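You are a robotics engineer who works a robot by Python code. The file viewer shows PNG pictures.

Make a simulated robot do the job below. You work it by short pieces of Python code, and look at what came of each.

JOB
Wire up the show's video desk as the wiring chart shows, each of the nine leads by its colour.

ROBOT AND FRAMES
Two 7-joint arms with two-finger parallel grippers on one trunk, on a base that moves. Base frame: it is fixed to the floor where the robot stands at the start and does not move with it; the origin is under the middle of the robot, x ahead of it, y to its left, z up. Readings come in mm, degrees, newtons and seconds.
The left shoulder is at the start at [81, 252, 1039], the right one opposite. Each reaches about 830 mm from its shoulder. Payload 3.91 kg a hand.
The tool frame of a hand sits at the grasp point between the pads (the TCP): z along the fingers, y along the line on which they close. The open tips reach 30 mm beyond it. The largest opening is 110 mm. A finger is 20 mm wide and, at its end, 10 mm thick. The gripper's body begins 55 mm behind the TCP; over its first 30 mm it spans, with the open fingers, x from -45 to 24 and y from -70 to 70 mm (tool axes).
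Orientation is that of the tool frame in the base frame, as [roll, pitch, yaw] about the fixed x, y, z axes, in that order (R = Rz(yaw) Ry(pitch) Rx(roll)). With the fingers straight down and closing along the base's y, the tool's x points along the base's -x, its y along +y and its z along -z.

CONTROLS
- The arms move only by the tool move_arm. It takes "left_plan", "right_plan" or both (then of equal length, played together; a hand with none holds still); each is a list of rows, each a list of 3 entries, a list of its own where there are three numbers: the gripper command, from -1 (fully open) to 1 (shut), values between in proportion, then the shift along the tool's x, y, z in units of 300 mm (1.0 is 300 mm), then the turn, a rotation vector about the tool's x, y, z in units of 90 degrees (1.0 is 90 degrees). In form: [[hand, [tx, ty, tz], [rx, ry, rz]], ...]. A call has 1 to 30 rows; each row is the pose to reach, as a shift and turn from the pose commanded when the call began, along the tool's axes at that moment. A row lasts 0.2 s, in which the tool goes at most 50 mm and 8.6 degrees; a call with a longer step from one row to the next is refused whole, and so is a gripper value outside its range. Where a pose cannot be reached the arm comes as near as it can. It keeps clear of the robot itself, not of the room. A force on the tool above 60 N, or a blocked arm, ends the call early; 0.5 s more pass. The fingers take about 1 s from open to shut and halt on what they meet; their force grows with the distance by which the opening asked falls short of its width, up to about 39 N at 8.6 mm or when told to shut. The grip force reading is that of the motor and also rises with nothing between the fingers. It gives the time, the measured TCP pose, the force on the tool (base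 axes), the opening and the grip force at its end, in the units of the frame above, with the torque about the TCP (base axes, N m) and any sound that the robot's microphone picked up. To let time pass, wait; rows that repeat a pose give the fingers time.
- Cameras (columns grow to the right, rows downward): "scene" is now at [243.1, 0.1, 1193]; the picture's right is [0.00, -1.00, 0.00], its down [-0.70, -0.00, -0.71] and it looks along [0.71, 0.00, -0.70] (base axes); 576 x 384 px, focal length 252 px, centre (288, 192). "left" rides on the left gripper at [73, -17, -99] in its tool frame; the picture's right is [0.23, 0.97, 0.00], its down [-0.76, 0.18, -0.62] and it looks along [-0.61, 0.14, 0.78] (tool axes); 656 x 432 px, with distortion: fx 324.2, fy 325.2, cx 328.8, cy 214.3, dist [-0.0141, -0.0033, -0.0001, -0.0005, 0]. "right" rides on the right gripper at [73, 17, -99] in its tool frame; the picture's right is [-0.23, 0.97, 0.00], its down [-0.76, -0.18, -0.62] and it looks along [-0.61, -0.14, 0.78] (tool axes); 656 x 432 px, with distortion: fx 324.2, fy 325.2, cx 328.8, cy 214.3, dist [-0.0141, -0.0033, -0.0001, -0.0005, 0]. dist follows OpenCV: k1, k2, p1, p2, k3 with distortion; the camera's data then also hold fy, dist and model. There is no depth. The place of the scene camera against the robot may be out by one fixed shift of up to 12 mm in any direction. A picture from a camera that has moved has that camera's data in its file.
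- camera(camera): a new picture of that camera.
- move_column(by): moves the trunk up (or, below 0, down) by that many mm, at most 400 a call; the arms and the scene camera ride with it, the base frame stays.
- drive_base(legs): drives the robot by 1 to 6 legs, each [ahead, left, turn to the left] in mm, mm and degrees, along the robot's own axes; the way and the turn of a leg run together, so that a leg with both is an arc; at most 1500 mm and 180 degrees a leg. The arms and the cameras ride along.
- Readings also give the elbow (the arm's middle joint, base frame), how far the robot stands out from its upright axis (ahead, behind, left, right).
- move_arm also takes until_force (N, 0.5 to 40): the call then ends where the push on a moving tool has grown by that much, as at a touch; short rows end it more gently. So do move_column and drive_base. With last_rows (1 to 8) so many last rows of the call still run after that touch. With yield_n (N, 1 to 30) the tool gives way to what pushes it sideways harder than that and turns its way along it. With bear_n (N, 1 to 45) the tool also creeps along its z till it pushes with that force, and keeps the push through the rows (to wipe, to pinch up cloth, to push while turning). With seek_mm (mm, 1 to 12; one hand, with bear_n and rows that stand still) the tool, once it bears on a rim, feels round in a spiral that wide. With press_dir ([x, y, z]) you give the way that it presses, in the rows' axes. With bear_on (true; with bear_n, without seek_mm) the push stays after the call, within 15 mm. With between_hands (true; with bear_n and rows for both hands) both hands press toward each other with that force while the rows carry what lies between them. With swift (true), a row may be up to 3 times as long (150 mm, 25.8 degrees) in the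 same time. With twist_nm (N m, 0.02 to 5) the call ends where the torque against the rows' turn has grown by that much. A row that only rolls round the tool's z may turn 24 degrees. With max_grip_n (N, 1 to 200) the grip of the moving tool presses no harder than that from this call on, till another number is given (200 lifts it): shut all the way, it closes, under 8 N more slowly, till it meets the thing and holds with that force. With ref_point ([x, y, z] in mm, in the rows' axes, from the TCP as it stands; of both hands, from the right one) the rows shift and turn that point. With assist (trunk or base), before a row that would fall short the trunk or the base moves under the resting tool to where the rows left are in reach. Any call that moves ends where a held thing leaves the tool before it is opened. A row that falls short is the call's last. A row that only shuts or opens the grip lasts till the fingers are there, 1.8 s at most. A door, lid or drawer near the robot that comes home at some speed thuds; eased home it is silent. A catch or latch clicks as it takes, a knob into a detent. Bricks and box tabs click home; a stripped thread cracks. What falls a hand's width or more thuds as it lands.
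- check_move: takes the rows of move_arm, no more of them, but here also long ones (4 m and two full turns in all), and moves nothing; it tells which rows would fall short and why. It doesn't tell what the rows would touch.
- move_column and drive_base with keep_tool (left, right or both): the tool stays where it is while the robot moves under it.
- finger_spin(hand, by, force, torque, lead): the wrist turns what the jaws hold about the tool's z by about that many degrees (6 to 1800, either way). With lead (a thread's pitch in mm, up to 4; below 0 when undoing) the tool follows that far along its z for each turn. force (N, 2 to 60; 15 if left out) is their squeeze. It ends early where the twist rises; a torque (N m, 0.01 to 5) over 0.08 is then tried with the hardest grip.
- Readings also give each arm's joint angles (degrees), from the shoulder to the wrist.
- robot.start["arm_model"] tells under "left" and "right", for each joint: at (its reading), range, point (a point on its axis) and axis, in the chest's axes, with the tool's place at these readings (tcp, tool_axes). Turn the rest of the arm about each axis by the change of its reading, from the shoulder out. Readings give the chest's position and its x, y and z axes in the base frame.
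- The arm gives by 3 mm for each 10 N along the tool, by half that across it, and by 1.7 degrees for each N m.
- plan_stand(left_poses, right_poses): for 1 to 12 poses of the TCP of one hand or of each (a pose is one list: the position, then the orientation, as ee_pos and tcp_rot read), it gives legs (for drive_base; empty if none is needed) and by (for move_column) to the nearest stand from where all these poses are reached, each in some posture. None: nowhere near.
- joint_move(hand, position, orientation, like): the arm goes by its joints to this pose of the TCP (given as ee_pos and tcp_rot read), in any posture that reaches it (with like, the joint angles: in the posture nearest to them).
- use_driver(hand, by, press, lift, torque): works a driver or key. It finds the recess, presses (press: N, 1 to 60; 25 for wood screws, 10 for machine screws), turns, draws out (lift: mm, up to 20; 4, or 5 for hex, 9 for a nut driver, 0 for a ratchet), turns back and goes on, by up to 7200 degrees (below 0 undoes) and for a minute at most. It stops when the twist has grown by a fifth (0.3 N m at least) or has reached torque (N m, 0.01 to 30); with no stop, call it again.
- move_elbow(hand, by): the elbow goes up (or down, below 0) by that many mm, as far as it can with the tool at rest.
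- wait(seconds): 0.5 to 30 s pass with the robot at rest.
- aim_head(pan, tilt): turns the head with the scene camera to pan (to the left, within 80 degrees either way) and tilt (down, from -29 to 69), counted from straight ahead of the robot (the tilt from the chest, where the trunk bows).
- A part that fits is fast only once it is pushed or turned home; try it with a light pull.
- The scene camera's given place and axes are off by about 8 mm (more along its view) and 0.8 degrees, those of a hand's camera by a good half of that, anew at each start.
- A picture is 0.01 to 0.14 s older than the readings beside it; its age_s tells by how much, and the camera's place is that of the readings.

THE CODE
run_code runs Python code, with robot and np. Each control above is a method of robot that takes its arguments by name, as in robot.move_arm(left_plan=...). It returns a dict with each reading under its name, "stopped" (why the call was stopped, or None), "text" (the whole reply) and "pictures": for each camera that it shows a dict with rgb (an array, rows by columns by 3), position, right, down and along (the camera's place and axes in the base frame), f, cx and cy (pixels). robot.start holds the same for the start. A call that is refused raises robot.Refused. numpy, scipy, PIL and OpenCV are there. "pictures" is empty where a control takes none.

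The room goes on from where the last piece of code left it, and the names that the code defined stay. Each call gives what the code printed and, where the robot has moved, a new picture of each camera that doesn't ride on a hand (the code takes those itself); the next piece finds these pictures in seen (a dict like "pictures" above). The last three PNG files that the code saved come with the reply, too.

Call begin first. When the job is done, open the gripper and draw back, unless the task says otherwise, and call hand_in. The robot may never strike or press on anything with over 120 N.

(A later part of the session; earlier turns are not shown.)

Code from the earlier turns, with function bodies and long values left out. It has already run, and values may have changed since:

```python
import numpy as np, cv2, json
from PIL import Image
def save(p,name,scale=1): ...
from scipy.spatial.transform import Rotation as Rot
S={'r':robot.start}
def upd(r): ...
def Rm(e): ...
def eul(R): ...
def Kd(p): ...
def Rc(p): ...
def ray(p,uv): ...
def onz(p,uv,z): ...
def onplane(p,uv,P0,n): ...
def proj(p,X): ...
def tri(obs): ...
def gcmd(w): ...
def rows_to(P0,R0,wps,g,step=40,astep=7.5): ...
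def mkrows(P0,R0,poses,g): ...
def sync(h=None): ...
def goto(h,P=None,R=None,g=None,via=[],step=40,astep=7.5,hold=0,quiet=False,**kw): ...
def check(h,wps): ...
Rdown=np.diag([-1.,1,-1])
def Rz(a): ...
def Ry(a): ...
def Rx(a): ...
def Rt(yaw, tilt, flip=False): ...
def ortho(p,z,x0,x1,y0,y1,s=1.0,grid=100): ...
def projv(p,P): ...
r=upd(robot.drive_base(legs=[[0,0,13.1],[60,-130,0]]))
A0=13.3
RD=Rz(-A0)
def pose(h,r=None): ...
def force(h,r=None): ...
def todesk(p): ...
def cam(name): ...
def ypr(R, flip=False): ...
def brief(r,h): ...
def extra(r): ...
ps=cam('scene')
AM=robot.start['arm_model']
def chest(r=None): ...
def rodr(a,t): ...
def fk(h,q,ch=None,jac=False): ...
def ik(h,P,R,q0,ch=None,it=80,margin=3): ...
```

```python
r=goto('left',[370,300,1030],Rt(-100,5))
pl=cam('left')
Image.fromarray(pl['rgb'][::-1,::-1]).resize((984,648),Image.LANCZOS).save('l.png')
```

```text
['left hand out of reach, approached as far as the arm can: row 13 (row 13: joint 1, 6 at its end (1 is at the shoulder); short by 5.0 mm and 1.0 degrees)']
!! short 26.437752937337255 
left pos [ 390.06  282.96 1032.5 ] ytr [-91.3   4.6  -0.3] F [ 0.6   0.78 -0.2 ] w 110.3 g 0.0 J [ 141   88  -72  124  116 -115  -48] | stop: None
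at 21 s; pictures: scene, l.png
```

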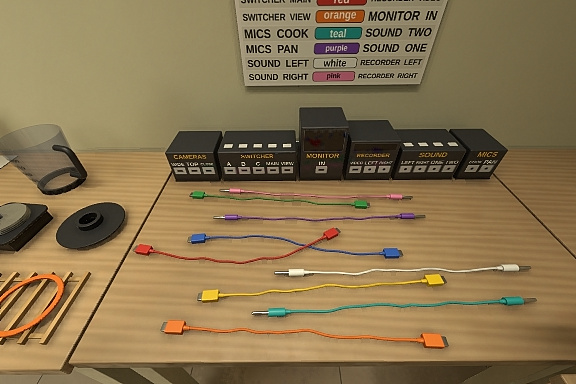

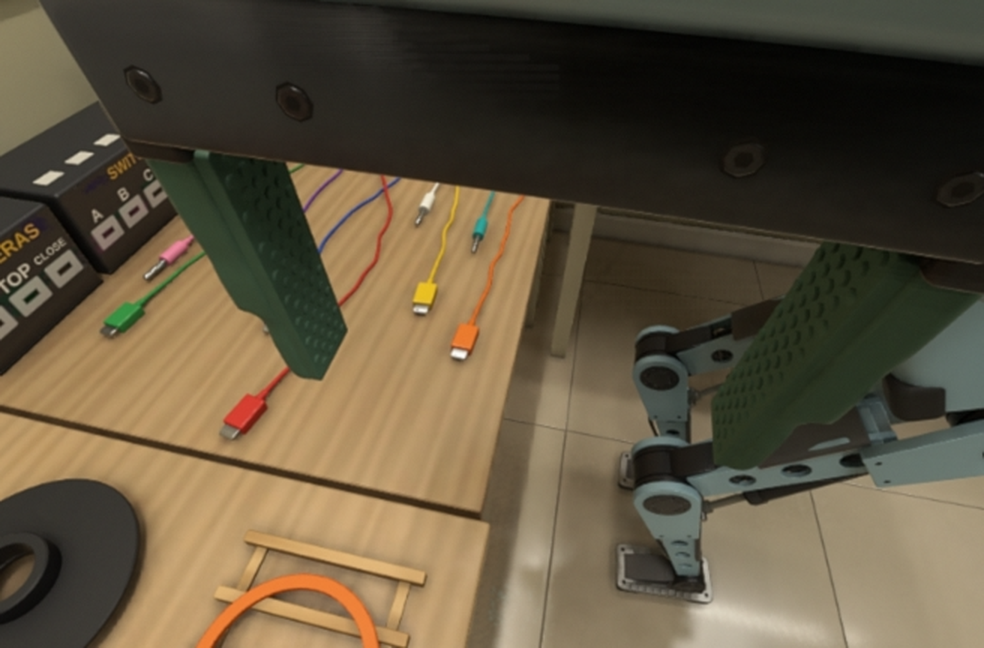

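```python
r=goto('left',[520,150,1000],Rt(0,25))
r=goto('right',[520,-450,1000],Rt(0,25))
def base(r=None):
    r=r or S['r']; b=r['robot x, y, heading']; return np.r_[(RD@np.array([b[0],b[1],0]))[:2],b[2]-A0]
def drive_to(u,v,hd=0,**kw):
    b=base(); d=Rz(-b[2])@np.array([u-b[0],v-b[1],0]); dh=hd-b[2]
    if abs(dh)>1.5: legs=[[float(d[0]),float(d[1]),0],[0,0,float(dh)]]
    else: legs=[[float(d[0]),float(d[1]),float(dh)]]
    t0=S['r']['time']
    r=upd(robot.drive_base(legs=legs,**kw)); sync(); print('base',base(),'dt',round(r['time']-t0,1),r['stopped'],extra(r)); return r
r=drive_to(215,-130)
print(r['text'])
```

```text
left pos [520.23 149.02 999.9 ] ytr [-0.1 25.3  0.3] F [-0.01  0.41  0.5 ] w 110.3 g 0.1 J [136  66 -79 130  86 -93  64] | stop: None
right pos [ 520.99 -451.57 1000.3 ] ytr [-0.1 24.8  0.2] F [0.14 0.58 0.8 ] w 110.0 g 0.1 J [ 132   71  -75  128  -94   93 -124] | stop: None
base [ 217.3  -130.08    0.  ] dt 1.9 None []
time: 27.2
left_ee_pos: [622.0, 301.6, 999.8]
left_tcp_rot: [179.6, 25.2, -167.0]
left_ft_force: [0.7, 0.2, -0.3]
left_wrist_torque: [-0.03, -0.06, 0.02]
left_width: 110.3
left_gripper_force: 0.1
left_joint angles: [135.8, 65.8, -79.2, 130.3, 85.6, -93.0, 63.9]
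left_elbow: [347.4, 506.6, 1088.8]
right_ee_pos: [761.1, -284.2, 999.6]
right_tcp_rot: [179.7, 25.0, -166.9]
right_ft_force: [0.8, -0.3, 0.6]
right_wrist_torque: [-0.01, 0.0, -0.01]
right_width: 110.0
right_gripper_force: 0.0
right_joint angles: [132.1, 71.5, -75.1, 128.1, -93.9, 92.6, -124.3]
right_elbow: [568.6, -574.1, 1075.2]
trunk travel left (down, up): [-310.0, 204.0]
robot x, y, heading: [241.4, -76.6, 13.3]
stands out: [484.0, 314.0, 611.0, 629.0]
chest position: [300.1, -62.7, 1060.2]
chest axes: [[0.8166, 0.1899, -0.5451], [-0.2265, 0.974, 0.0], [0.5309, 0.1234, 0.8384]]
head pan, tilt: [-0.1, 42.0]
at 27 s; pictures: scene
```

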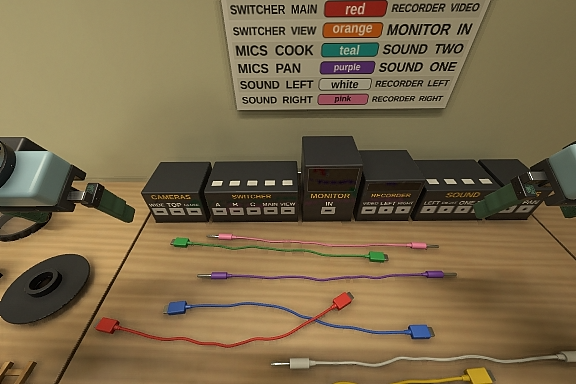

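```python
def show(p,name,scale=2,crop=None,marks=None):
    im=p['rgb'].copy(); H,W=im.shape[:2]
    x0,y0,x1,y1=crop or (0,0,W,H)
    im=cv2.resize(im[y0:y1,x0:x1],None,fx=scale,fy=scale,interpolation=cv2.INTER_CUBIC)
    if marks is not None:
        for m in np.atleast_2d(marks):
            cv2.drawMarker(im,(int(round((m[0]-x0+.5)*scale-.5)),int(round((m[1]-y0+.5)*scale-.5))),(255,0,255),cv2.MARKER_CROSS,7,1)
    if p['name']!='scene': im=im[::-1,::-1]
    if name: Image.fromarray(im).save(name)
    return im
VIEWS={'left':[],'right':[]}
r=goto('left',[780,60,840],Rt(0,25),hold=1)
r=goto('right',[780,-450,840],Rt(0,25),hold=1)
pl=cam('left');pr=cam('right'); VIEWS['left'].append(pl);VIEWS['right'].append(pr)
show(pl,'l.png');show(pr,'r.png');
```

```text
left pos [778.62  58.86 841.6 ] ytr [ 0.  25.  -0.1] F [-0.58 -0.27  0.7 ] w 110.3 g 0.0 J [120  44 -92 112  62 -78  71] | stop: None
right pos [ 780.51 -448.69  840.4 ] ytr [ 0.  25.   0.2] F [-0.5  -0.39 -0.8 ] w 110.0 g 0.0 J [ 116   62  -86  111 -114   72 -128] | stop: None
at 31 s; pictures: scene, l.png, r.png
```

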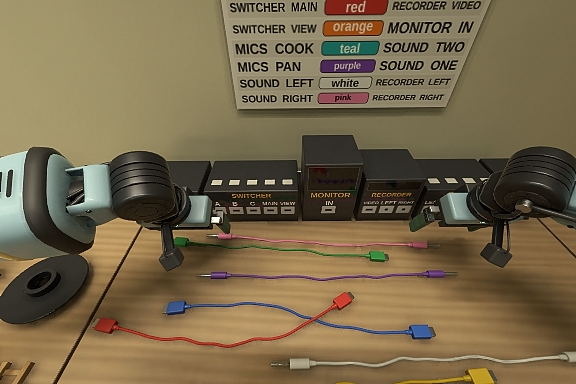

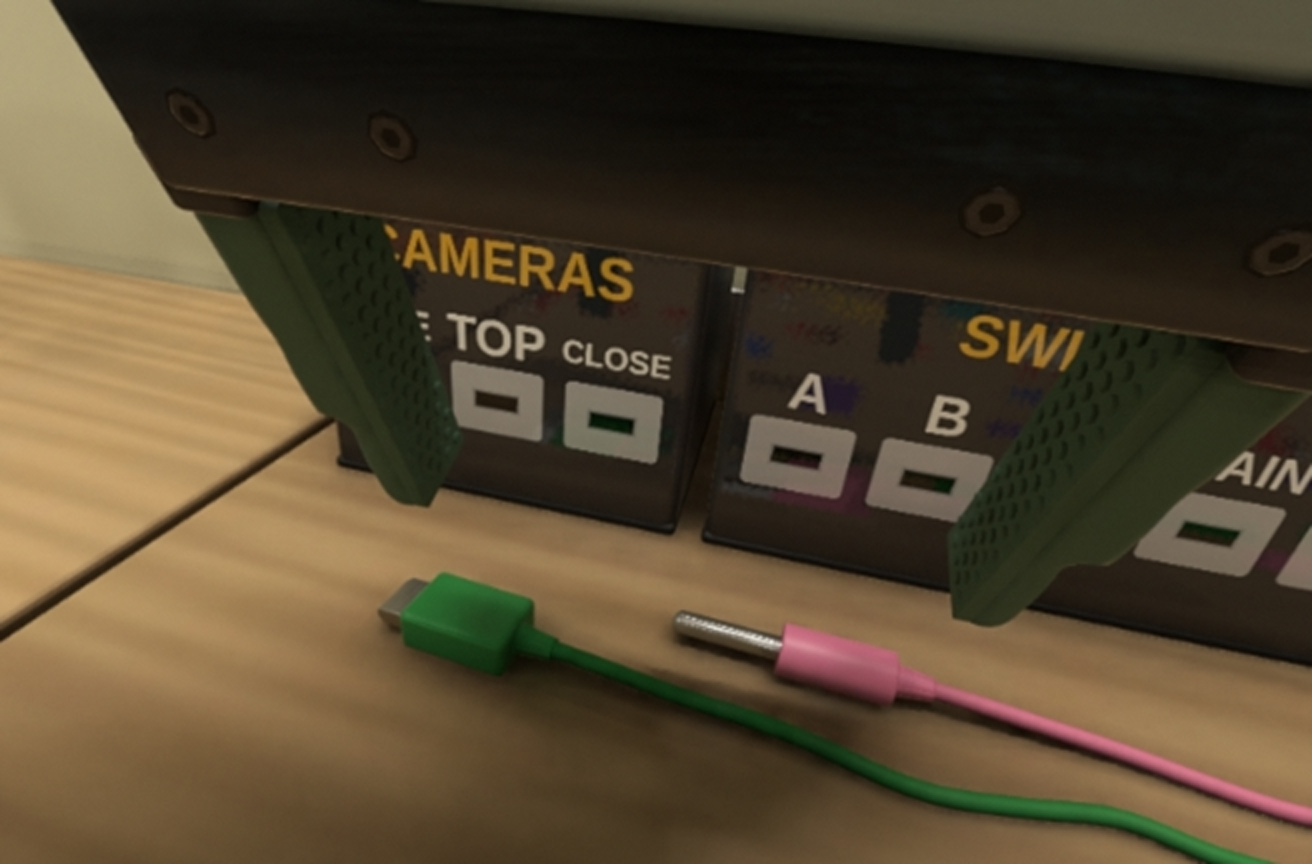

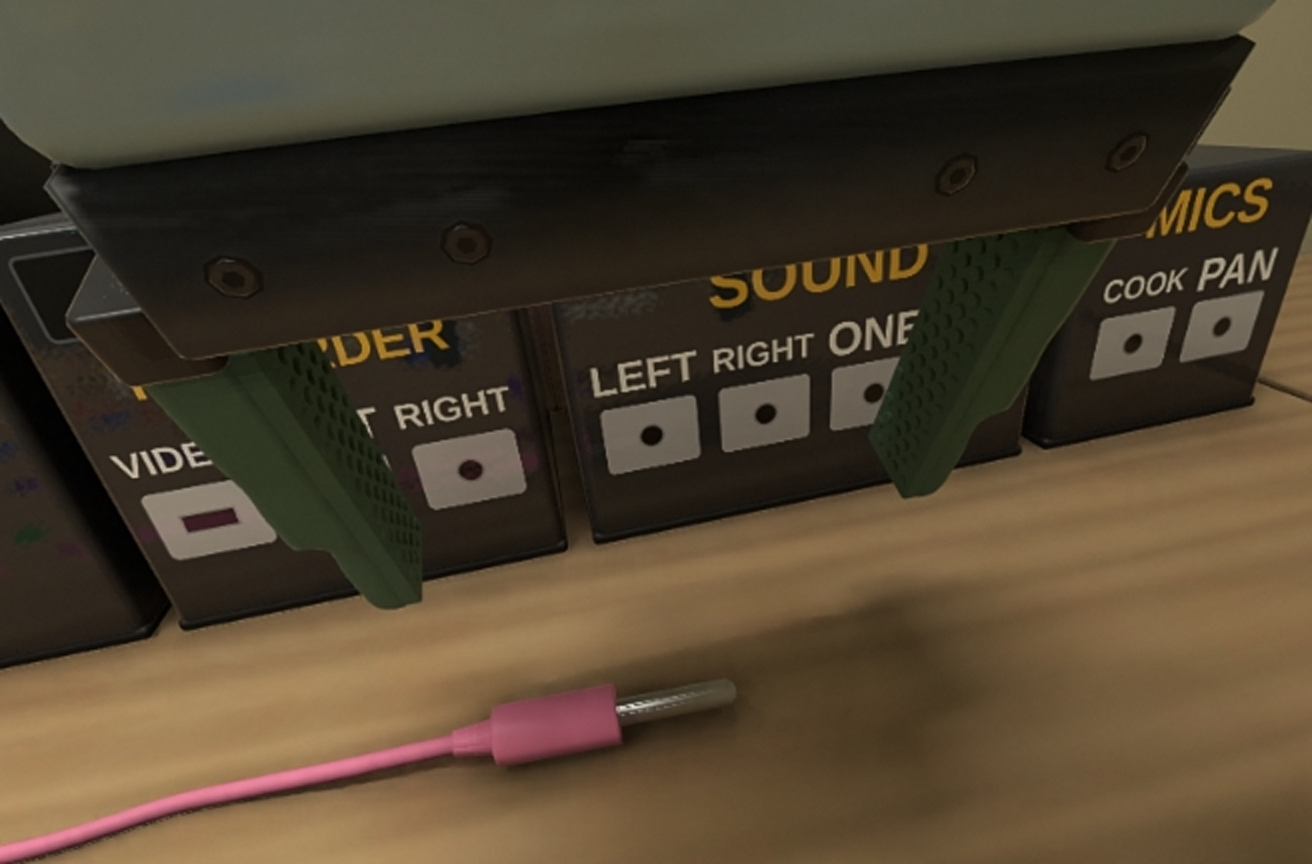

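```python
def rect(p,O,ex,ey,w,h,s=6,interp=cv2.INTER_CUBIC):
    # patch centred at O, picture right = ex, picture down = ey
    a=(np.arange(int(w*s))+.5)/s-w/2; b=(np.arange(int(h*s))+.5)/s-h/2
    A,B=np.meshgrid(a,b)
    P=np.array(O,float)+A.reshape(-1,1)*np.array(ex,float)+B.reshape(-1,1)*np.array(ey,float)
    uv=projv(p,P).reshape(A.shape+(2,)).astype(np.float32)
    return cv2.remap(p['rgb'],uv[...,0],uv[...,1],interp)
LV=[((780,125,835),Rt(0,25)),((775,90,835),Rt(-30,30)),((770,60,850),Rt(35,25)),((760,-20,850),Rt(0,45)),((770,-20,835),Rt(20,10)),((760,-80,850),Rt(-25,20)@Rz(0)),((740,-150,880),Rt(-10,25)@Rx(15)),((740,-200,870),Rt(-20,25)@Rx(-15))]
for P,R in LV:
    r=goto('left',P,R,hold=2,quiet=True); VIEWS['left'].append(cam('left')); brief(r,'left')
r=goto('left',[680,150,950],Rt(0,25))
RV=[((780,-530,835),Rt(0,25)),((775,-620,835),Rt(-25,30)),((770,-560,850),Rt(30,25)),((760,-470,850),Rt(0,45)),((770,-450,835),Rt(-25,10)),((760,-370,850),Rt(25,20)),((740,-290,880),Rt(10,25)@Rx(15)),((740,-200,870),Rt(20,25)@Rx(-15))]
for P,R in RV:
    r=goto('right',P,R,hold=2,quiet=True); VIEWS['right'].append(cam('right')); brief(r,'right')
r=goto('right',[680,-450,950],Rt(0,25))
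for h in VIEWS:
    ims=[rect(p,(846,-260,800),(0,-1,0),(0,0,-1),920,100,1.5) for p in VIEWS[h]]
    Image.fromarray(np.vstack(ims)).save(h+'.png')
```

```text
left pos [781.07 124.86 836.2 ] ytr [ 0.  25.  -0.1] F [-0.41 -0.01 -0.3 ] w 110.3 g 0.1 J [119  54 -92 112  64 -74  63] | stop: None
left pos [777.01  89.86 833.8 ] ytr [-30.1  29.8  -0.1] F [-0.42  0.41 -0.5 ] w 110.3 g 0.0 J [116  56 -90 113  69 -60  32] | stop: None
left pos [770.55  60.77 849.1 ] ytr [35.4 24.8 -0.2] F [-0.24 -0.56  0.9 ] w 110.3 g 0.1 J [119  37 -89 108  62 -96 106] | stop: None
left pos [758.62 -20.98 849.4 ] ytr [ 0.  45.2 -0.3] F [0.04 0.61 0.7 ] w 110.3 g 0.1 J [118  34 -97 122  36 -84  94] | stop: None
left pos [771.55 -21.06 835.3 ] ytr [19.8  9.7 -0.1] F [ 0.37 -0.19 -0.8 ] w 110.3 g 0.1 J [117  27 -87  96  75 -91  89] | stop: None
left pos [761.22 -81.71 849.  ] ytr [-25.3  20.2   0.1] F [ 1.24  0.02 -1.8 ] w 110.3 g 0.1 J [119  26 -88 104  70 -79  54] | stop: None
left pos [ 741.06 -151.34  880.8 ] ytr [-10.   25.1 -15.2] F [ 0.22 -0.36 -0.6 ] w 110.3 g 0.0 J [116  21 -83 106  66 -74  73] | stop: None
left pos [ 741.94 -200.66  869.4 ] ytr [-19.8  25.2  15. ] F [-0.41 -0.01  0.6 ] w 110.3 g 0.0 J [125  -1 -94  90  63 -93  75] | stop: None
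left pos [680.09 150.17 950.7 ] ytr [-0.2 25.2 -0. ] F [ 0.4  -0.92  0.  ] w 110.3 g 0.1 J [128  67 -80 132  78 -89  65] | stop: None
right pos [ 779.58 -529.13  836.  ] ytr [ 0.2 25.  -0.1] F [-0.55 -1.    0.1 ] w 110.0 g 0.1 J [ 113   70  -85  106 -110   67 -141] | stop: None
right pos [ 776.9  -620.47  835.4 ] ytr [-24.7  29.9  -0.1] F [-1.18 -0.65 -0.3 ] w 110.0 g 0.0 J [ 110   75  -84  103 -120   68 -121] | stop: None
!! short 13.75520882064705 ['right hand out of reach, approached as far as the arm can: row 7 (row 7: joint 7 at its end (1 is at the shoulder); short by 5.0 mm and 5.0 degrees)']
right pos [ 770.98 -573.34  846.8 ] ytr [18.3 26.1 -0.2] F [-1.05  0.76  0.2 ] w 110.0 g 0.1 J [ 114   76  -84  101  -96   61 -173] | stop: None
right pos [ 761.66 -468.9   849.7 ] ytr [ 0.6 45.3 -0.7] F [0.41 0.42 0.1 ] w 110.0 g 0.0 J [ 110   73  -87  125 -140   60 -115] | stop: None
right pos [ 772.59 -447.85  835.7 ] ytr [-25.2  10.   -0.4] F [ 0.63  1.8  -0.3 ] w 110.0 g 0.0 J [ 116   54  -84  101 -104   88 -108] | stop: None
right pos [ 761.38 -369.67  850.1 ] ytr [25.1 20.  -0.4] F [ 0.34  0.13 -0.9 ] w 110.0 g 0.0 J [ 115   54  -84  112 -106   75 -147] | stop: None
right pos [ 744.02 -289.22  879.8 ] ytr [ 10.   25.  -15.3] F [ 0.03 -0.31 -0.9 ] w 110.0 g 0.0 J [ 120   35  -88  117 -120   98 -108] | stop: None
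right pos [ 743.53 -200.01  868.7 ] ytr [19.9 24.9 14.7] F [0.  0.  0.5] w 110.0 g 0.0 J [ 111   36  -78  112 -108   71 -128] | stop: None
right pos [ 679.95 -448.55  952.1 ] ytr [ 0.  25.  -0.2] F [ 0.66 -0.67 -0.7 ] w 110.0 g 0.1 J [ 123   72  -73  131 -101   89 -123] | stop: None
at 60 s; pictures: scene, left.png, right.png
```

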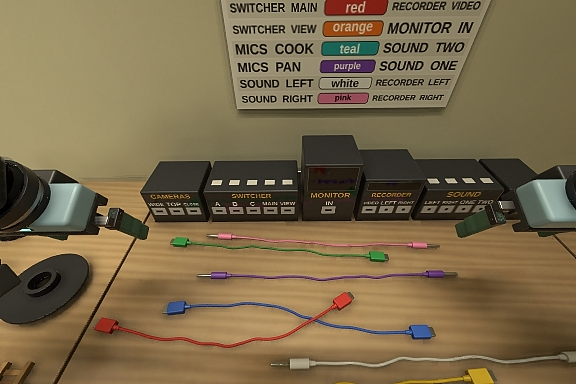

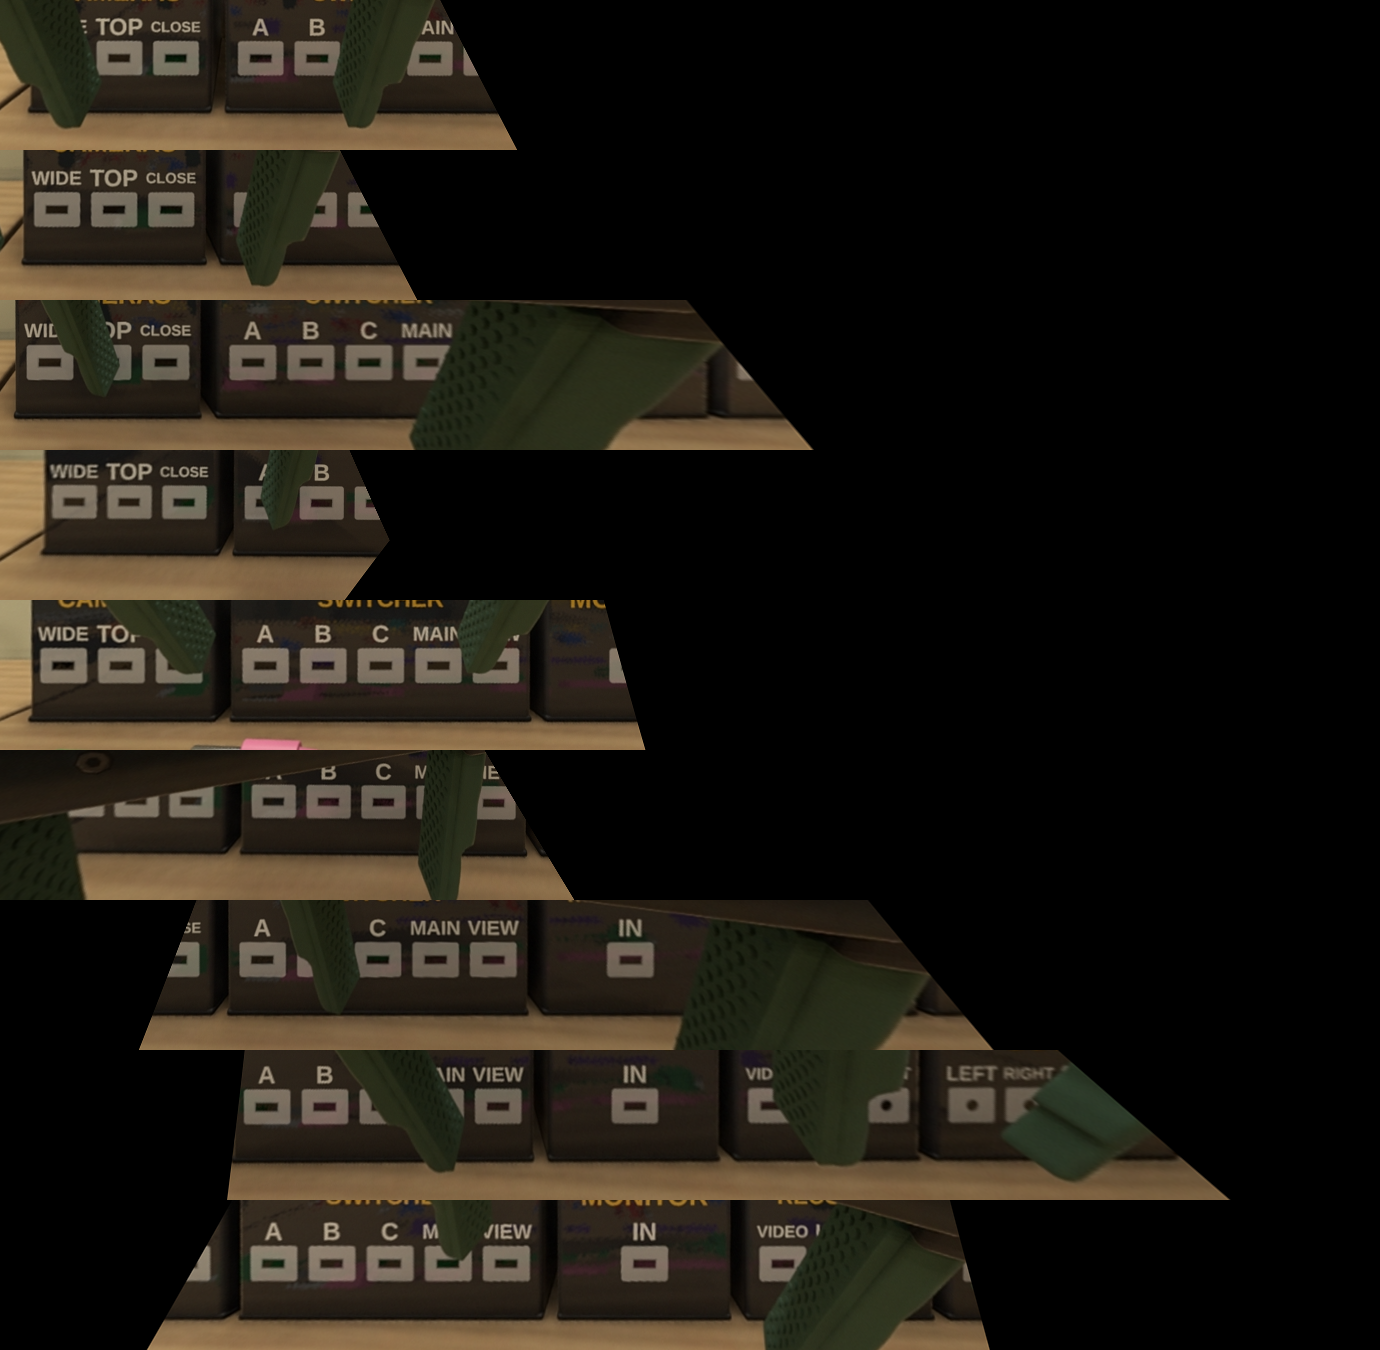

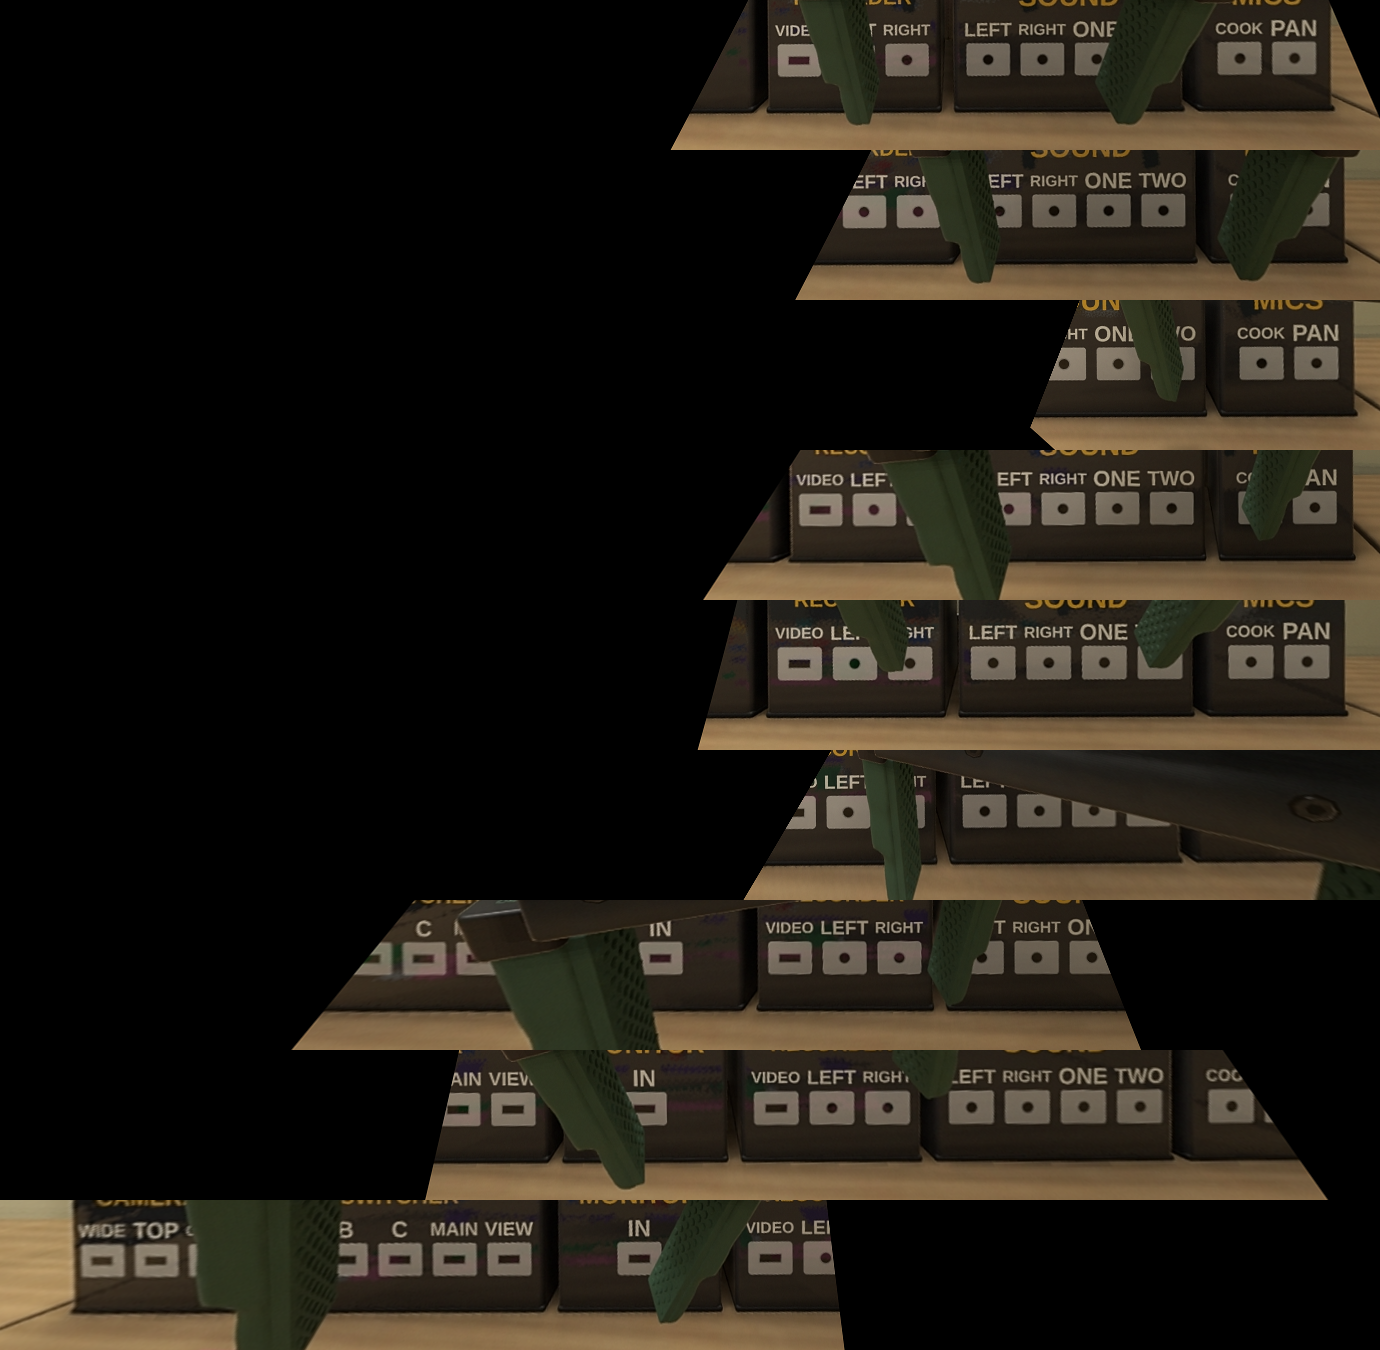

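```python
from scipy import ndimage as ndi
from scipy.optimize import least_squares
def plates(p,U,Z=800,v0=220,v1=-760,s=4):
    w=v0-v1; O=(U,(v0+v1)/2,Z)
    im=rect(p,O,(0,-1,0),(0,0,-1),w,60,s).astype(np.float32)
    g=im[...,2]*0.6+im[...,1]*0.4   # blue is low on the wood
    g=cv2.GaussianBlur(g,(0,0),1)
    mx=ndi.maximum_filter(cv2.medianBlur(g.astype(np.uint8),7),size=(60*s,30*s)).astype(float)
    out=[]
    for thr in [62]:
        m=g>thr
        lab,n=ndi.label(m)
        for i,sl in enumerate(ndi.find_objects(lab)):
            hh=(sl[0].stop-sl[0].start)/s; ww=(sl[1].stop-sl[1].start)/s
            if not(29<ww<38 and 21<hh<29): continue
            mm=lab[sl]==i+1; f=ndi.binary_fill_holes(mm)
            if f.mean()<0.88: continue
            hole=f&~mm
            if hole.sum()<25*s*s: continue
            cy,cx=ndi.center_of_mass(f); hy,hx=ndi.center_of_mass(hole)
            if np.hypot(cx-hx,cy-hy)/s>0.7: continue
            cx=(cx+hx)/2+sl[1].start; cy=(cy+hy)/2+sl[0].start
            X=np.array([U,v0-(cx+.5)/s,Z+30-(cy+.5)/s])
            ys,xs=np.nonzero(hole)
            out.append((X,projv(p,X)[0],ww,hh,(np.ptp(xs)+1)/s,(np.ptp(ys)+1)/s))
    return out
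for h in VIEWS:
    for p in VIEWS[h]:
        print(h,[(round(o[0][1],1),round(o[0][2],1)) for o in plates(p,866)].__repr__().replace('np.float64',''))
```

```text
left [((129.4), (801.2)), ((87.5), (801.1)), ((24.5), (801.0))]
left [((168.3), (800.7)), ((125.9), (800.6)), ((83.4), (800.6))]
left [((84.7), (799.8)), ((20.0), (799.7)), ((-23.2), (799.8)), ((-66.3), (799.7))]
left [((171.9), (803.2)), ((130.6), (803.0)), ((89.2), (802.8)), ((-14.3), (802.4))]
left [((176.4), (800.3)), ((134.2), (800.3)), ((28.9), (800.4)), ((-13.4), (800.4)), ((-55.4), (800.4)), ((-97.5), (800.4))]
left [((28.7), (802.0)), ((-12.8), (801.8)), ((-54.2), (801.5))]
left [((33.3), (798.7)), ((-94.5), (798.7)), ((-137.2), (798.7)), ((-238.6), (798.6))]
left [((-478.9), (801.2)), ((-233.0), (800.5)), ((-133.0), (800.3)), ((35.7), (799.9)), ((-6.5), (800.0))]
left [((37.9), (797.3)), ((-4.4), (797.3)), ((-46.7), (797.3)), ((-131.4), (797.2)), ((-232.0), (797.1))]
right [((-649.1), (800.8)), ((-689.7), (801.0)), ((-502.2), (800.1)), ((-461.8), (799.9)), ((-401.5), (799.7))]
right [((-582.9), (799.8)), ((-542.3), (799.6)), ((-501.7), (799.4))]
right [((-692.4), (798.7)), ((-651.3), (798.5)), ((-543.9), (798.0))]
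right [((-686.2), (801.3)), ((-539.9), (800.8)), ((-580.1), (800.9)), ((-499.7), (800.5)), ((-360.0), (799.8)), ((-320.2), (799.6))]
right [((-692.5), (803.2)), ((-651.6), (803.0)), ((-503.6), (802.4)), ((-544.3), (802.6)), ((-463.0), (802.3)), ((-321.4), (801.6)), ((-361.5), (801.7))]
right [((-506.1), (794.4)), ((-464.9), (794.2)), ((-361.5), (793.4))]
right [((-501.3), (800.2)), ((-319.0), (799.8)), ((-359.4), (799.8)), ((-399.8), (799.9)), ((-48.5), (799.1))]
right [((-654.3), (801.4)), ((-587.6), (801.1)), ((-546.5), (801.0)), ((-505.7), (800.8)), ((-464.8), (800.6)), ((-403.7), (800.3)), ((-322.4), (800.0)), ((-363.0), (800.2)), ((-130.6), (799.1))]
right [((-320.5), (799.7)), ((-129.2), (798.9)), ((-89.1), (798.7)), ((-49.3), (798.5)), ((129.3), (797.8)), ((168.7), (797.6))]
at 60 s; pictures: none, as the robot has not moved
```

```python
SN=['WIDE','TOP','CLOSE','A','B','C','MAIN','VIEW','IN','VIDEO','RL','RR','SL','SR','ONE','TWO','COOK','PAN']
SV=np.array([171,129,87,28,-13,-54,-94,-134,-234,-320,-361,-402,-465,-503,-544,-584,-651,-691.])
def mount(p):
    P,R=p['tcp']; return R.T@(p['position']-P), R.T@Rc(p)
M0={}
for h in VIEWS:
    ms=[mount(p) for p in VIEWS[h]]
    M0[h]=(np.mean([m[0] for m in ms],0),Rot.from_matrix([m[1] for m in ms]).mean().as_matrix())
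    print(h,M0[h][0],np.std([m[0] for m in ms],0),[round(float(np.degrees(Rot.from_matrix(M0[h][1].T@m[1]).magnitude())),2) for m in ms])
OBS=[]
for h in VIEWS:
    for iv,p in enumerate(VIEWS[h]):
        for o in plates(p,866):
            k=int(np.argmin(abs(SV-o[0][1])))
            if abs(SV[k]-o[0][1])<16: OBS.append((h,iv,k,o[1]))
def corr(p,x):
    # correction x (shift, rotvec deg) in the camera's own axes
    q=dict(p); R=Rc(p); q['position']=p['position']+R@x[:3]; R=R@Rot.from_rotvec(np.radians(x[3:6])).as_matrix()
    q['right'],q['down'],q['along']=R.T; return q
def res(x,prior=True):
    X=x[12:].reshape(-1,3); out=[]
    cs={(h,iv):corr(p,x[:6] if h=='left' else x[6:12]) for h in VIEWS for iv,p in enumerate(VIEWS[h])}
    for h,iv,k,uv in OBS: out+=list(projv(cs[h,iv],X[k])[0]-uv)
    if prior: out+=list(x[:12]/np.array([5,5,5,.5,.5,.5]*2)*0.5)
    return np.array(out)
x0=np.r_[np.zeros(12),np.c_[np.full(18,866),SV,np.full(18,800)].ravel()]
sol=least_squares(res,x0,loss='soft_l1')
print(sol.x[:12]); X=sol.x[12:].reshape(-1,3)
for n,xx in zip(SN,X): print(n,xx)
e=res(sol.x,False).reshape(-1,2); print(np.sqrt((e**2).mean()))
for h in VIEWS:
    for iv in range(len(VIEWS[h])):
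        idx=[i for i,o in enumerate(OBS) if o[0]==h and o[1]==iv]; print(h,iv,e[idx].mean(0),e[idx].std(0))
```

```text
left [ 73.77 -17.13 -99.08] [0.79 0.69 0.83] [0.09, 0.2, 0.15, 0.14, 0.09, 0.11, 0.07, 0.15, 0.13]
right [ 72.83  16.9  -98.86] [1.01 0.74 0.67] [0.12, 0.15, 0.1, 0.04, 0.13, 0.11, 0.1, 0.2, 0.11]
[ 7.51 -1.51  5.57  0.16 -0.07  0.08  1.55 -2.17 -5.05  0.18  0.45  0.2 ]
WIDE [858.34 172.68 800.46]
TOP [858.16 132.46 800.74]
CLOSE [857.51  92.65 801.32]
A [858.51  32.89 800.62]
B [858.54  -7.13 800.36]
C [857.96 -47.23 800.54]
MAIN [859.46 -86.87 799.74]
VIEW [ 859.23 -126.93  799.91]
IN [ 860.45 -223.34  799.17]
VIDEO [ 858.31 -317.57  800.92]
RL [ 858.27 -357.29  800.7 ]
RR [ 858.44 -397.54  800.86]
SL [ 858.47 -457.31  800.8 ]
SR [ 858.24 -497.51  801.03]
ONE [ 858.22 -537.85  800.93]
TWO [ 858.3  -577.46  801.11]
COOK [ 858.55 -642.74  800.83]
PAN [ 859.69 -683.18  800.67]
0.6479190253085839
left 0 [ 0.4  -0.51] [0.11 0.25]
left 1 [0.36 0.41] [0.15 0.37]
left 2 [-0.08 -0.2 ] [0.5  0.12]
left 3 [-0.53 -0.76] [0.17 0.44]
left 4 [-0.06  0.78] [0.34 0.17]
left 5 [0.17 0.23] [0.06 0.03]
left 6 [-0.78 -0.21] [0.62 0.19]
left 7 [ 0.46 -0.12] [0.39 0.16]
left 8 [0.01 0.03] [0.26 0.15]
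right 0 [-1.05 -0.38] [0.65 0.24]
right 1 [-0.2  -0.02] [0.26 0.07]
right 2 [0.46 0.64] [0.28 0.14]
right 3 [-0.1  -0.49] [0.23 0.2 ]
right 4 [ 0.79 -0.91] [0.4  0.26]
right 5 [-0.53  2.2 ] [0.29 0.25]
right 6 [ 0.12 -0.16] [0.68 0.4 ]
right 7 [-0.17  0.72] [0.27 0.12]
right 8 [ 0.25 -0.01] [0.23 0.17]
at 60 s; pictures: none, as the robot has not moved
```

```python
def blend(p,a):
    P,R=p['tcp']; t,Rm_=M0[p['name']]
    Pc=P+R@t; Rcam=R@Rm_
    q=dict(p); q['position']=(1-a)*p['position']+a*Pc
    R0=Rc(p); R1=R0@Rot.from_rotvec(a*Rot.from_matrix(R0.T@Rcam).as_rotvec()).as_matrix()
    q['right'],q['down'],q['along']=R1.T; return q
V0={h:list(VIEWS[h]) for h in VIEWS}
for a in (0,0.25,0.5,1):
    VIEWS={h:[blend(p,a) for p in V0[h]] for h in V0}
    s_=least_squares(res,sol.x,loss='soft_l1'); e=res(s_.x,False); print(a,np.sqrt((e**2).mean()),s_.x[:12])
VIEWS=V0
print(S['r']['text'])
r=upd(robot.wait(seconds=0.5)); brief(r,'left');brief(r,'right')
p1=cam('left'); print(mount(p1)[0])
r=upd(robot.wait(seconds=0.5)); brief(r,'left');brief(r,'right')
p1=cam('left'); print(mount(p1)[0])
```

```text
0 0.6479189425991535 [ 7.51 -1.51  5.57  0.16 -0.07  0.08  1.55 -2.17 -5.05  0.18  0.45  0.2 ]
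0.25 0.5646209321107492 [ 7.26 -1.62  5.65  0.15 -0.06  0.04  1.15 -2.24 -5.08  0.18  0.46  0.22]
0.5 0.5404225101918598 [ 6.98 -1.83  5.7   0.11 -0.05 -0.    0.75 -2.22 -5.12  0.19  0.46  0.24]
1 0.6741971095527984 [ 6.5  -2.37  5.73 -0.   -0.03 -0.1   0.12 -1.92 -5.17  0.25  0.45  0.25]
time: 60.4
left_ee_pos: [627.8, 302.7, 950.3]
left_tcp_rot: [-180.0, 25.1, -166.7]
left_ft_force: [-0.4, -0.5, 0.6]
left_wrist_torque: [-0.01, 0.01, 0.01]
left_width: 110.3
left_gripper_force: 0.1
left_joint angles: [130.3, 67.0, -81.9, 132.1, 79.1, -88.3, 64.9]
left_elbow: [345.6, 506.8, 1070.0]
right_ee_pos: [764.9, -280.1, 952.1]
right_tcp_rot: [-179.8, 25.0, -166.7]
right_ft_force: [0.8, -0.5, -0.7]
right_wrist_torque: [0.0, 0.01, 0.02]
right_width: 110.0
right_gripper_force: 0.1
right_joint angles: [122.7, 72.0, -73.4, 130.6, -100.9, 89.2, -122.6]
right_elbow: [567.7, -577.1, 1052.9]
right joints allow a turn about the tool's z of: [290.0, -50.0]
trunk travel left (down, up): [-310.0, 204.0]
robot x, y, heading: [241.7, -76.5, 13.3]
stands out: [488.0, 314.0, 613.0, 630.0]
chest position: [299.4, -61.3, 1056.3]
chest axes: [[0.815, 0.1896, -0.5476], [-0.2265, 0.974, 0.0], [0.5334, 0.124, 0.8367]]
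head pan, tilt: [-0.1, 42.0]
left pos [680.7  150.13 950.2 ] ytr [ 0.  25.1 -0. ] F [ 0.39 -0.5  -0.1 ] w 110.3 g 0.1 J [130  67 -82 132  79 -88  65] | stop: None
right pos [ 681.54 -447.9   951.1 ] ytr [ 0.  25.  -0.2] F [-0.14 -0.17 -0.4 ] w 110.0 g 0.1 J [ 123   72  -73  131 -101   89 -122] | stop: None
[ 73.45 -18.01 -99.12]
left pos [680.67 150.04 950.2 ] ytr [-0.2 25.  -0.1] F [ 0.44 -0.31  0.4 ] w 110.3 g 0.0 J [130  67 -82 132  79 -88  65] | stop: None
right pos [ 681.44 -447.88  951.1 ] ytr [ 0.  25.  -0.2] F [ 0.18 -0.56  0.2 ] w 110.0 g 0.1 J [ 123   72  -73  131 -101   89 -122] | stop: None
[ 73.5  -18.46 -99.01]
at 61 s; pictures: scene
```

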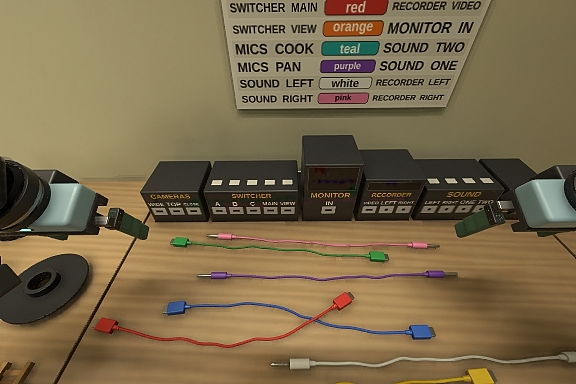

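```python
VIEWS={h:[blend(p,0.5) for p in V0[h]] for h in V0}
BOX=[0,0,0,1,1,1,1,1,2,3,3,3,4,4,4,4,5,5]; OFF=[0,40,80,0,40,80,120,160,0,0,40,80,0,40,80,120,0,40]
def sockets(y): return np.array([[y[0]+y[1]*(y[3+BOX[k]]-OFF[k]+260)/1000,y[3+BOX[k]]-OFF[k],y[2]] for k in range(18)])
def res2(x): return res(np.r_[x[:12],sockets(x[12:]).ravel()])
s2=least_squares(res2,np.r_[sol.x[:12],858,0,801,172,33,-223,-317,-457,-643],loss='soft_l1')
print(s2.x, np.sqrt((s2.fun[:-12]**2).mean()))
cov=np.linalg.inv(s2.jac.T@s2.jac)*1.0; print(np.sqrt(np.diag(cov)))
CAL={'left':s2.x[:6],'right':s2.x[6:12]}
SOCK=dict(zip(SN,sockets(s2.x[12:])))
def fix(p):
    q=corr(blend(p,0.5),CAL[p['name']]); q['raw']=p; return q
MT={}
for h in CAL:
    t,R=M0[h]; MT[h]=(t+R@CAL[h][:3],R@Rot.from_rotvec(np.radians(CAL[h][3:])).as_matrix()); print(h,MT[h][0])
def hcam(h): return fix(cam(h))
def intool(p):
    q=dict(p); t,R=MT[p['name']]; q['position']=t; q['right'],q['down'],q['along']=R.T; return q
W={h:[fix(p) for p in V0[h]] for h in V0}
for h in W:
    p=intool(W[h][0])
    mk=projv(p,np.array([[x,y,z] for x in(-10,10) for y in (-55,55) for z in (30,0,-30)]))
    show(p,h+'.png',2,marks=mk)
ims=[rect(p,(858.5,-260,820),(0,-1,0),(0,0,-1),920,200,1.5) for p in (W['left'][1],W['left'][7],W['right'][7])]
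Image.fromarray(np.vstack(ims)).save('o.png')
```

```text
[   6.4    -2.03    5.75    0.08    0.01    0.02    1.08   -2.68   -4.83    0.14    0.42    0.26  858.64    0.69  800.24  172.36   32.04 -223.48 -317.84
 -458.06 -643.18] 0.6039596899990834
[0.83 1.27 0.51 0.25 0.14 0.08 0.86 1.1  0.49 0.19 0.09 0.07 0.36 1.16 0.72 0.64 0.56 0.8  0.64 0.67 0.76]
left [ 73.28 -10.44 -93.31]
right [  77.56   19.11 -100.98]
at 61 s; pictures: left.png, right.png, o.png
```

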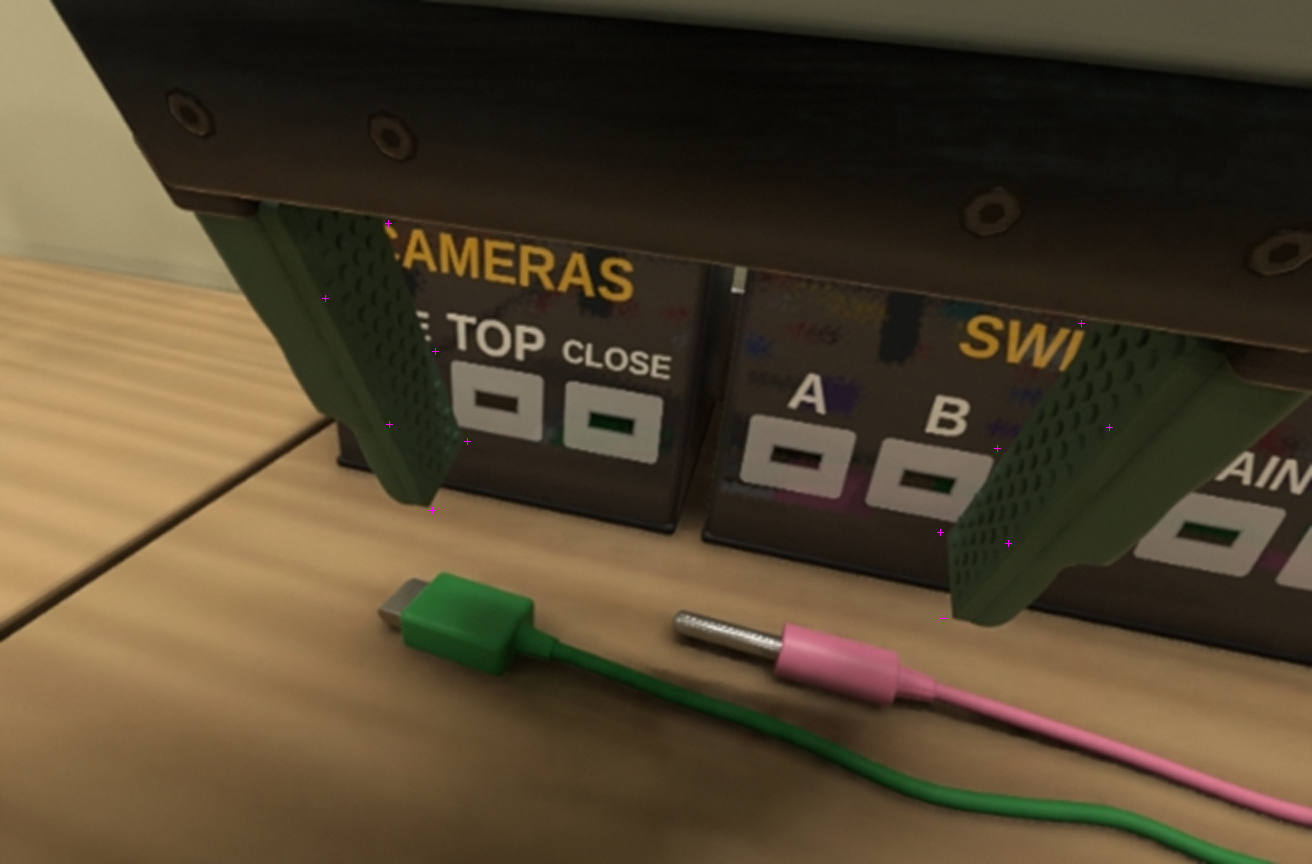

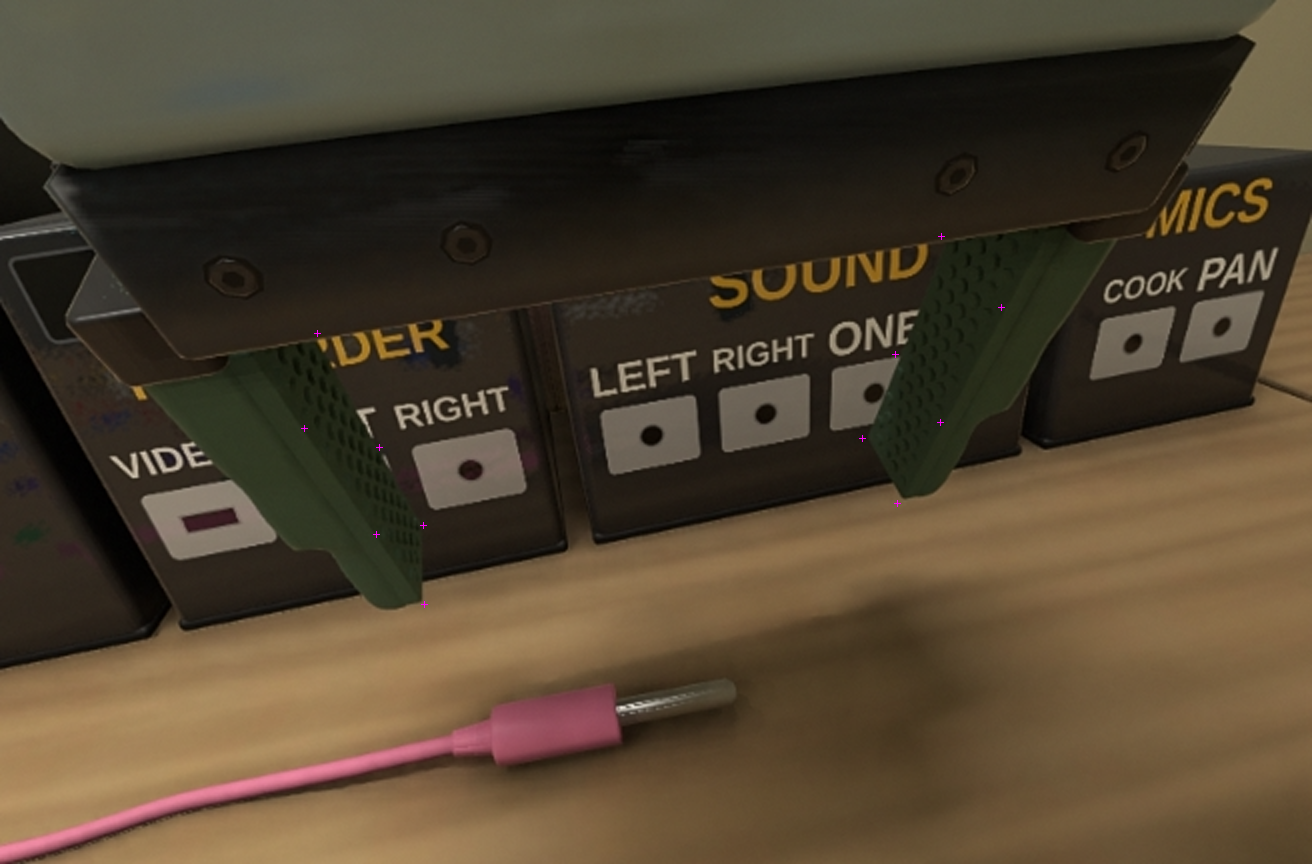

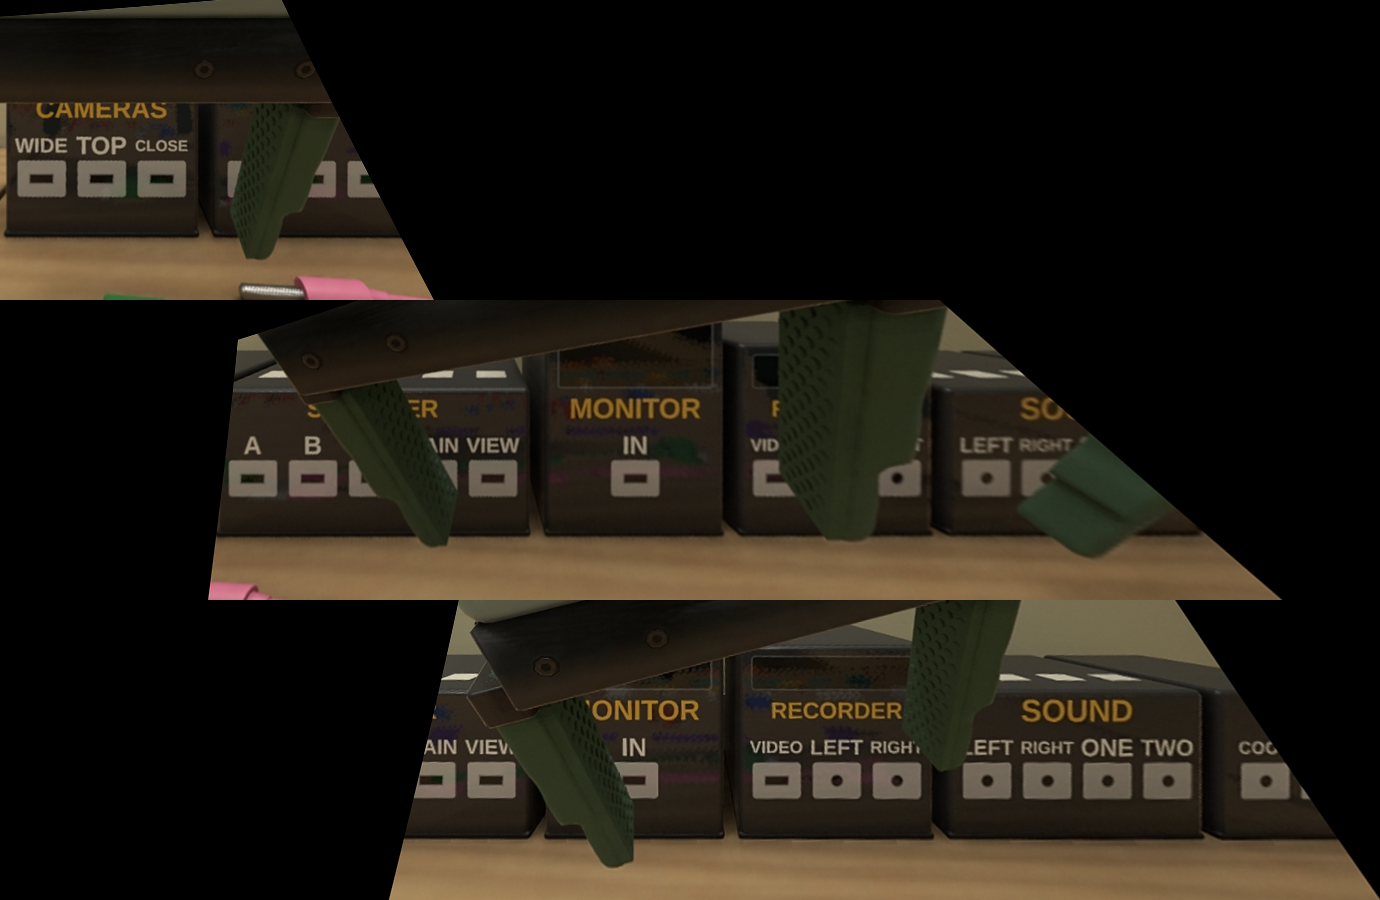

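```python
ZT=762.0
def gridded(im,O,w,h,s,step=10,lab=('v','u')):
    im=np.ascontiguousarray(im)
    for v in np.arange(np.ceil((O[1]-w/2)/step)*step,O[1]+w/2,step):
        c=int(round((O[1]+w/2-v)*s)); cv2.line(im,(c,0),(c,6),(255,255,255),1)
        if v%(2*step)==0: cv2.putText(im,str(int(v)),(c-12,18),0,0.38,(255,255,255),1)
        for u in np.arange(np.ceil((O[0]-h/2)/step)*step,O[0]+h/2,step):
            r_=int(round((O[0]+h/2-u)*s)); cv2.circle(im,(c,r_),1,(0,0,0),-1)
    for u in np.arange(np.ceil((O[0]-h/2)/step)*step,O[0]+h/2,step):
        r_=int(round((O[0]+h/2-u)*s)); cv2.line(im,(0,r_),(6,r_),(255,255,255),1)
        if u%(2*step)==0: cv2.putText(im,str(int(u)),(8,r_+4),0,0.38,(255,255,255),1)
    return im
def top(p,O,w,h,s,step=10): return gridded(rect(p,O,(0,-1,0),(-1,0,0),w,h,s),O,w,h,s,step)
r=goto('left',[790,60,850],Rt(0,-15),hold=2); a=hcam('left')
r=goto('left',[720,60,830],Rt(0,25),hold=2); b=hcam('left')
r=goto('left',[680,150,950],Rt(0,25))
ims=[top(a,(805,55,ZT+12),170,70,7),top(b,(805,55,ZT+12),170,70,7)]
Image.fromarray(np.vstack(ims)).save('o.png')
show(a,'a.png');show(b,'b.png');
```

```text
left pos [791.4   59.02 848.7 ] ytr [ -0.1 -15.   -0.3] F [ 0.37 -0.6  -0.6 ] w 110.3 g 0.0 J [ 120   29  -88   74   98 -100   46] | stop: None
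left pos [718.59  60.92 829.4 ] ytr [ 0.1 24.9 -0.5] F [-0.19  0.05  0.6 ] w 110.3 g 0.1 J [118  49 -93 125  59 -81  79] | stop: None
left pos [678.7  148.65 949.2 ] ytr [ 0.  24.9 -0.6] F [0.22 0.05 0.7 ] w 110.3 g 0.1 J [132  67 -84 132  80 -87  65] | stop: None
at 66 s; pictures: scene, o.png, a.png, b.png
```

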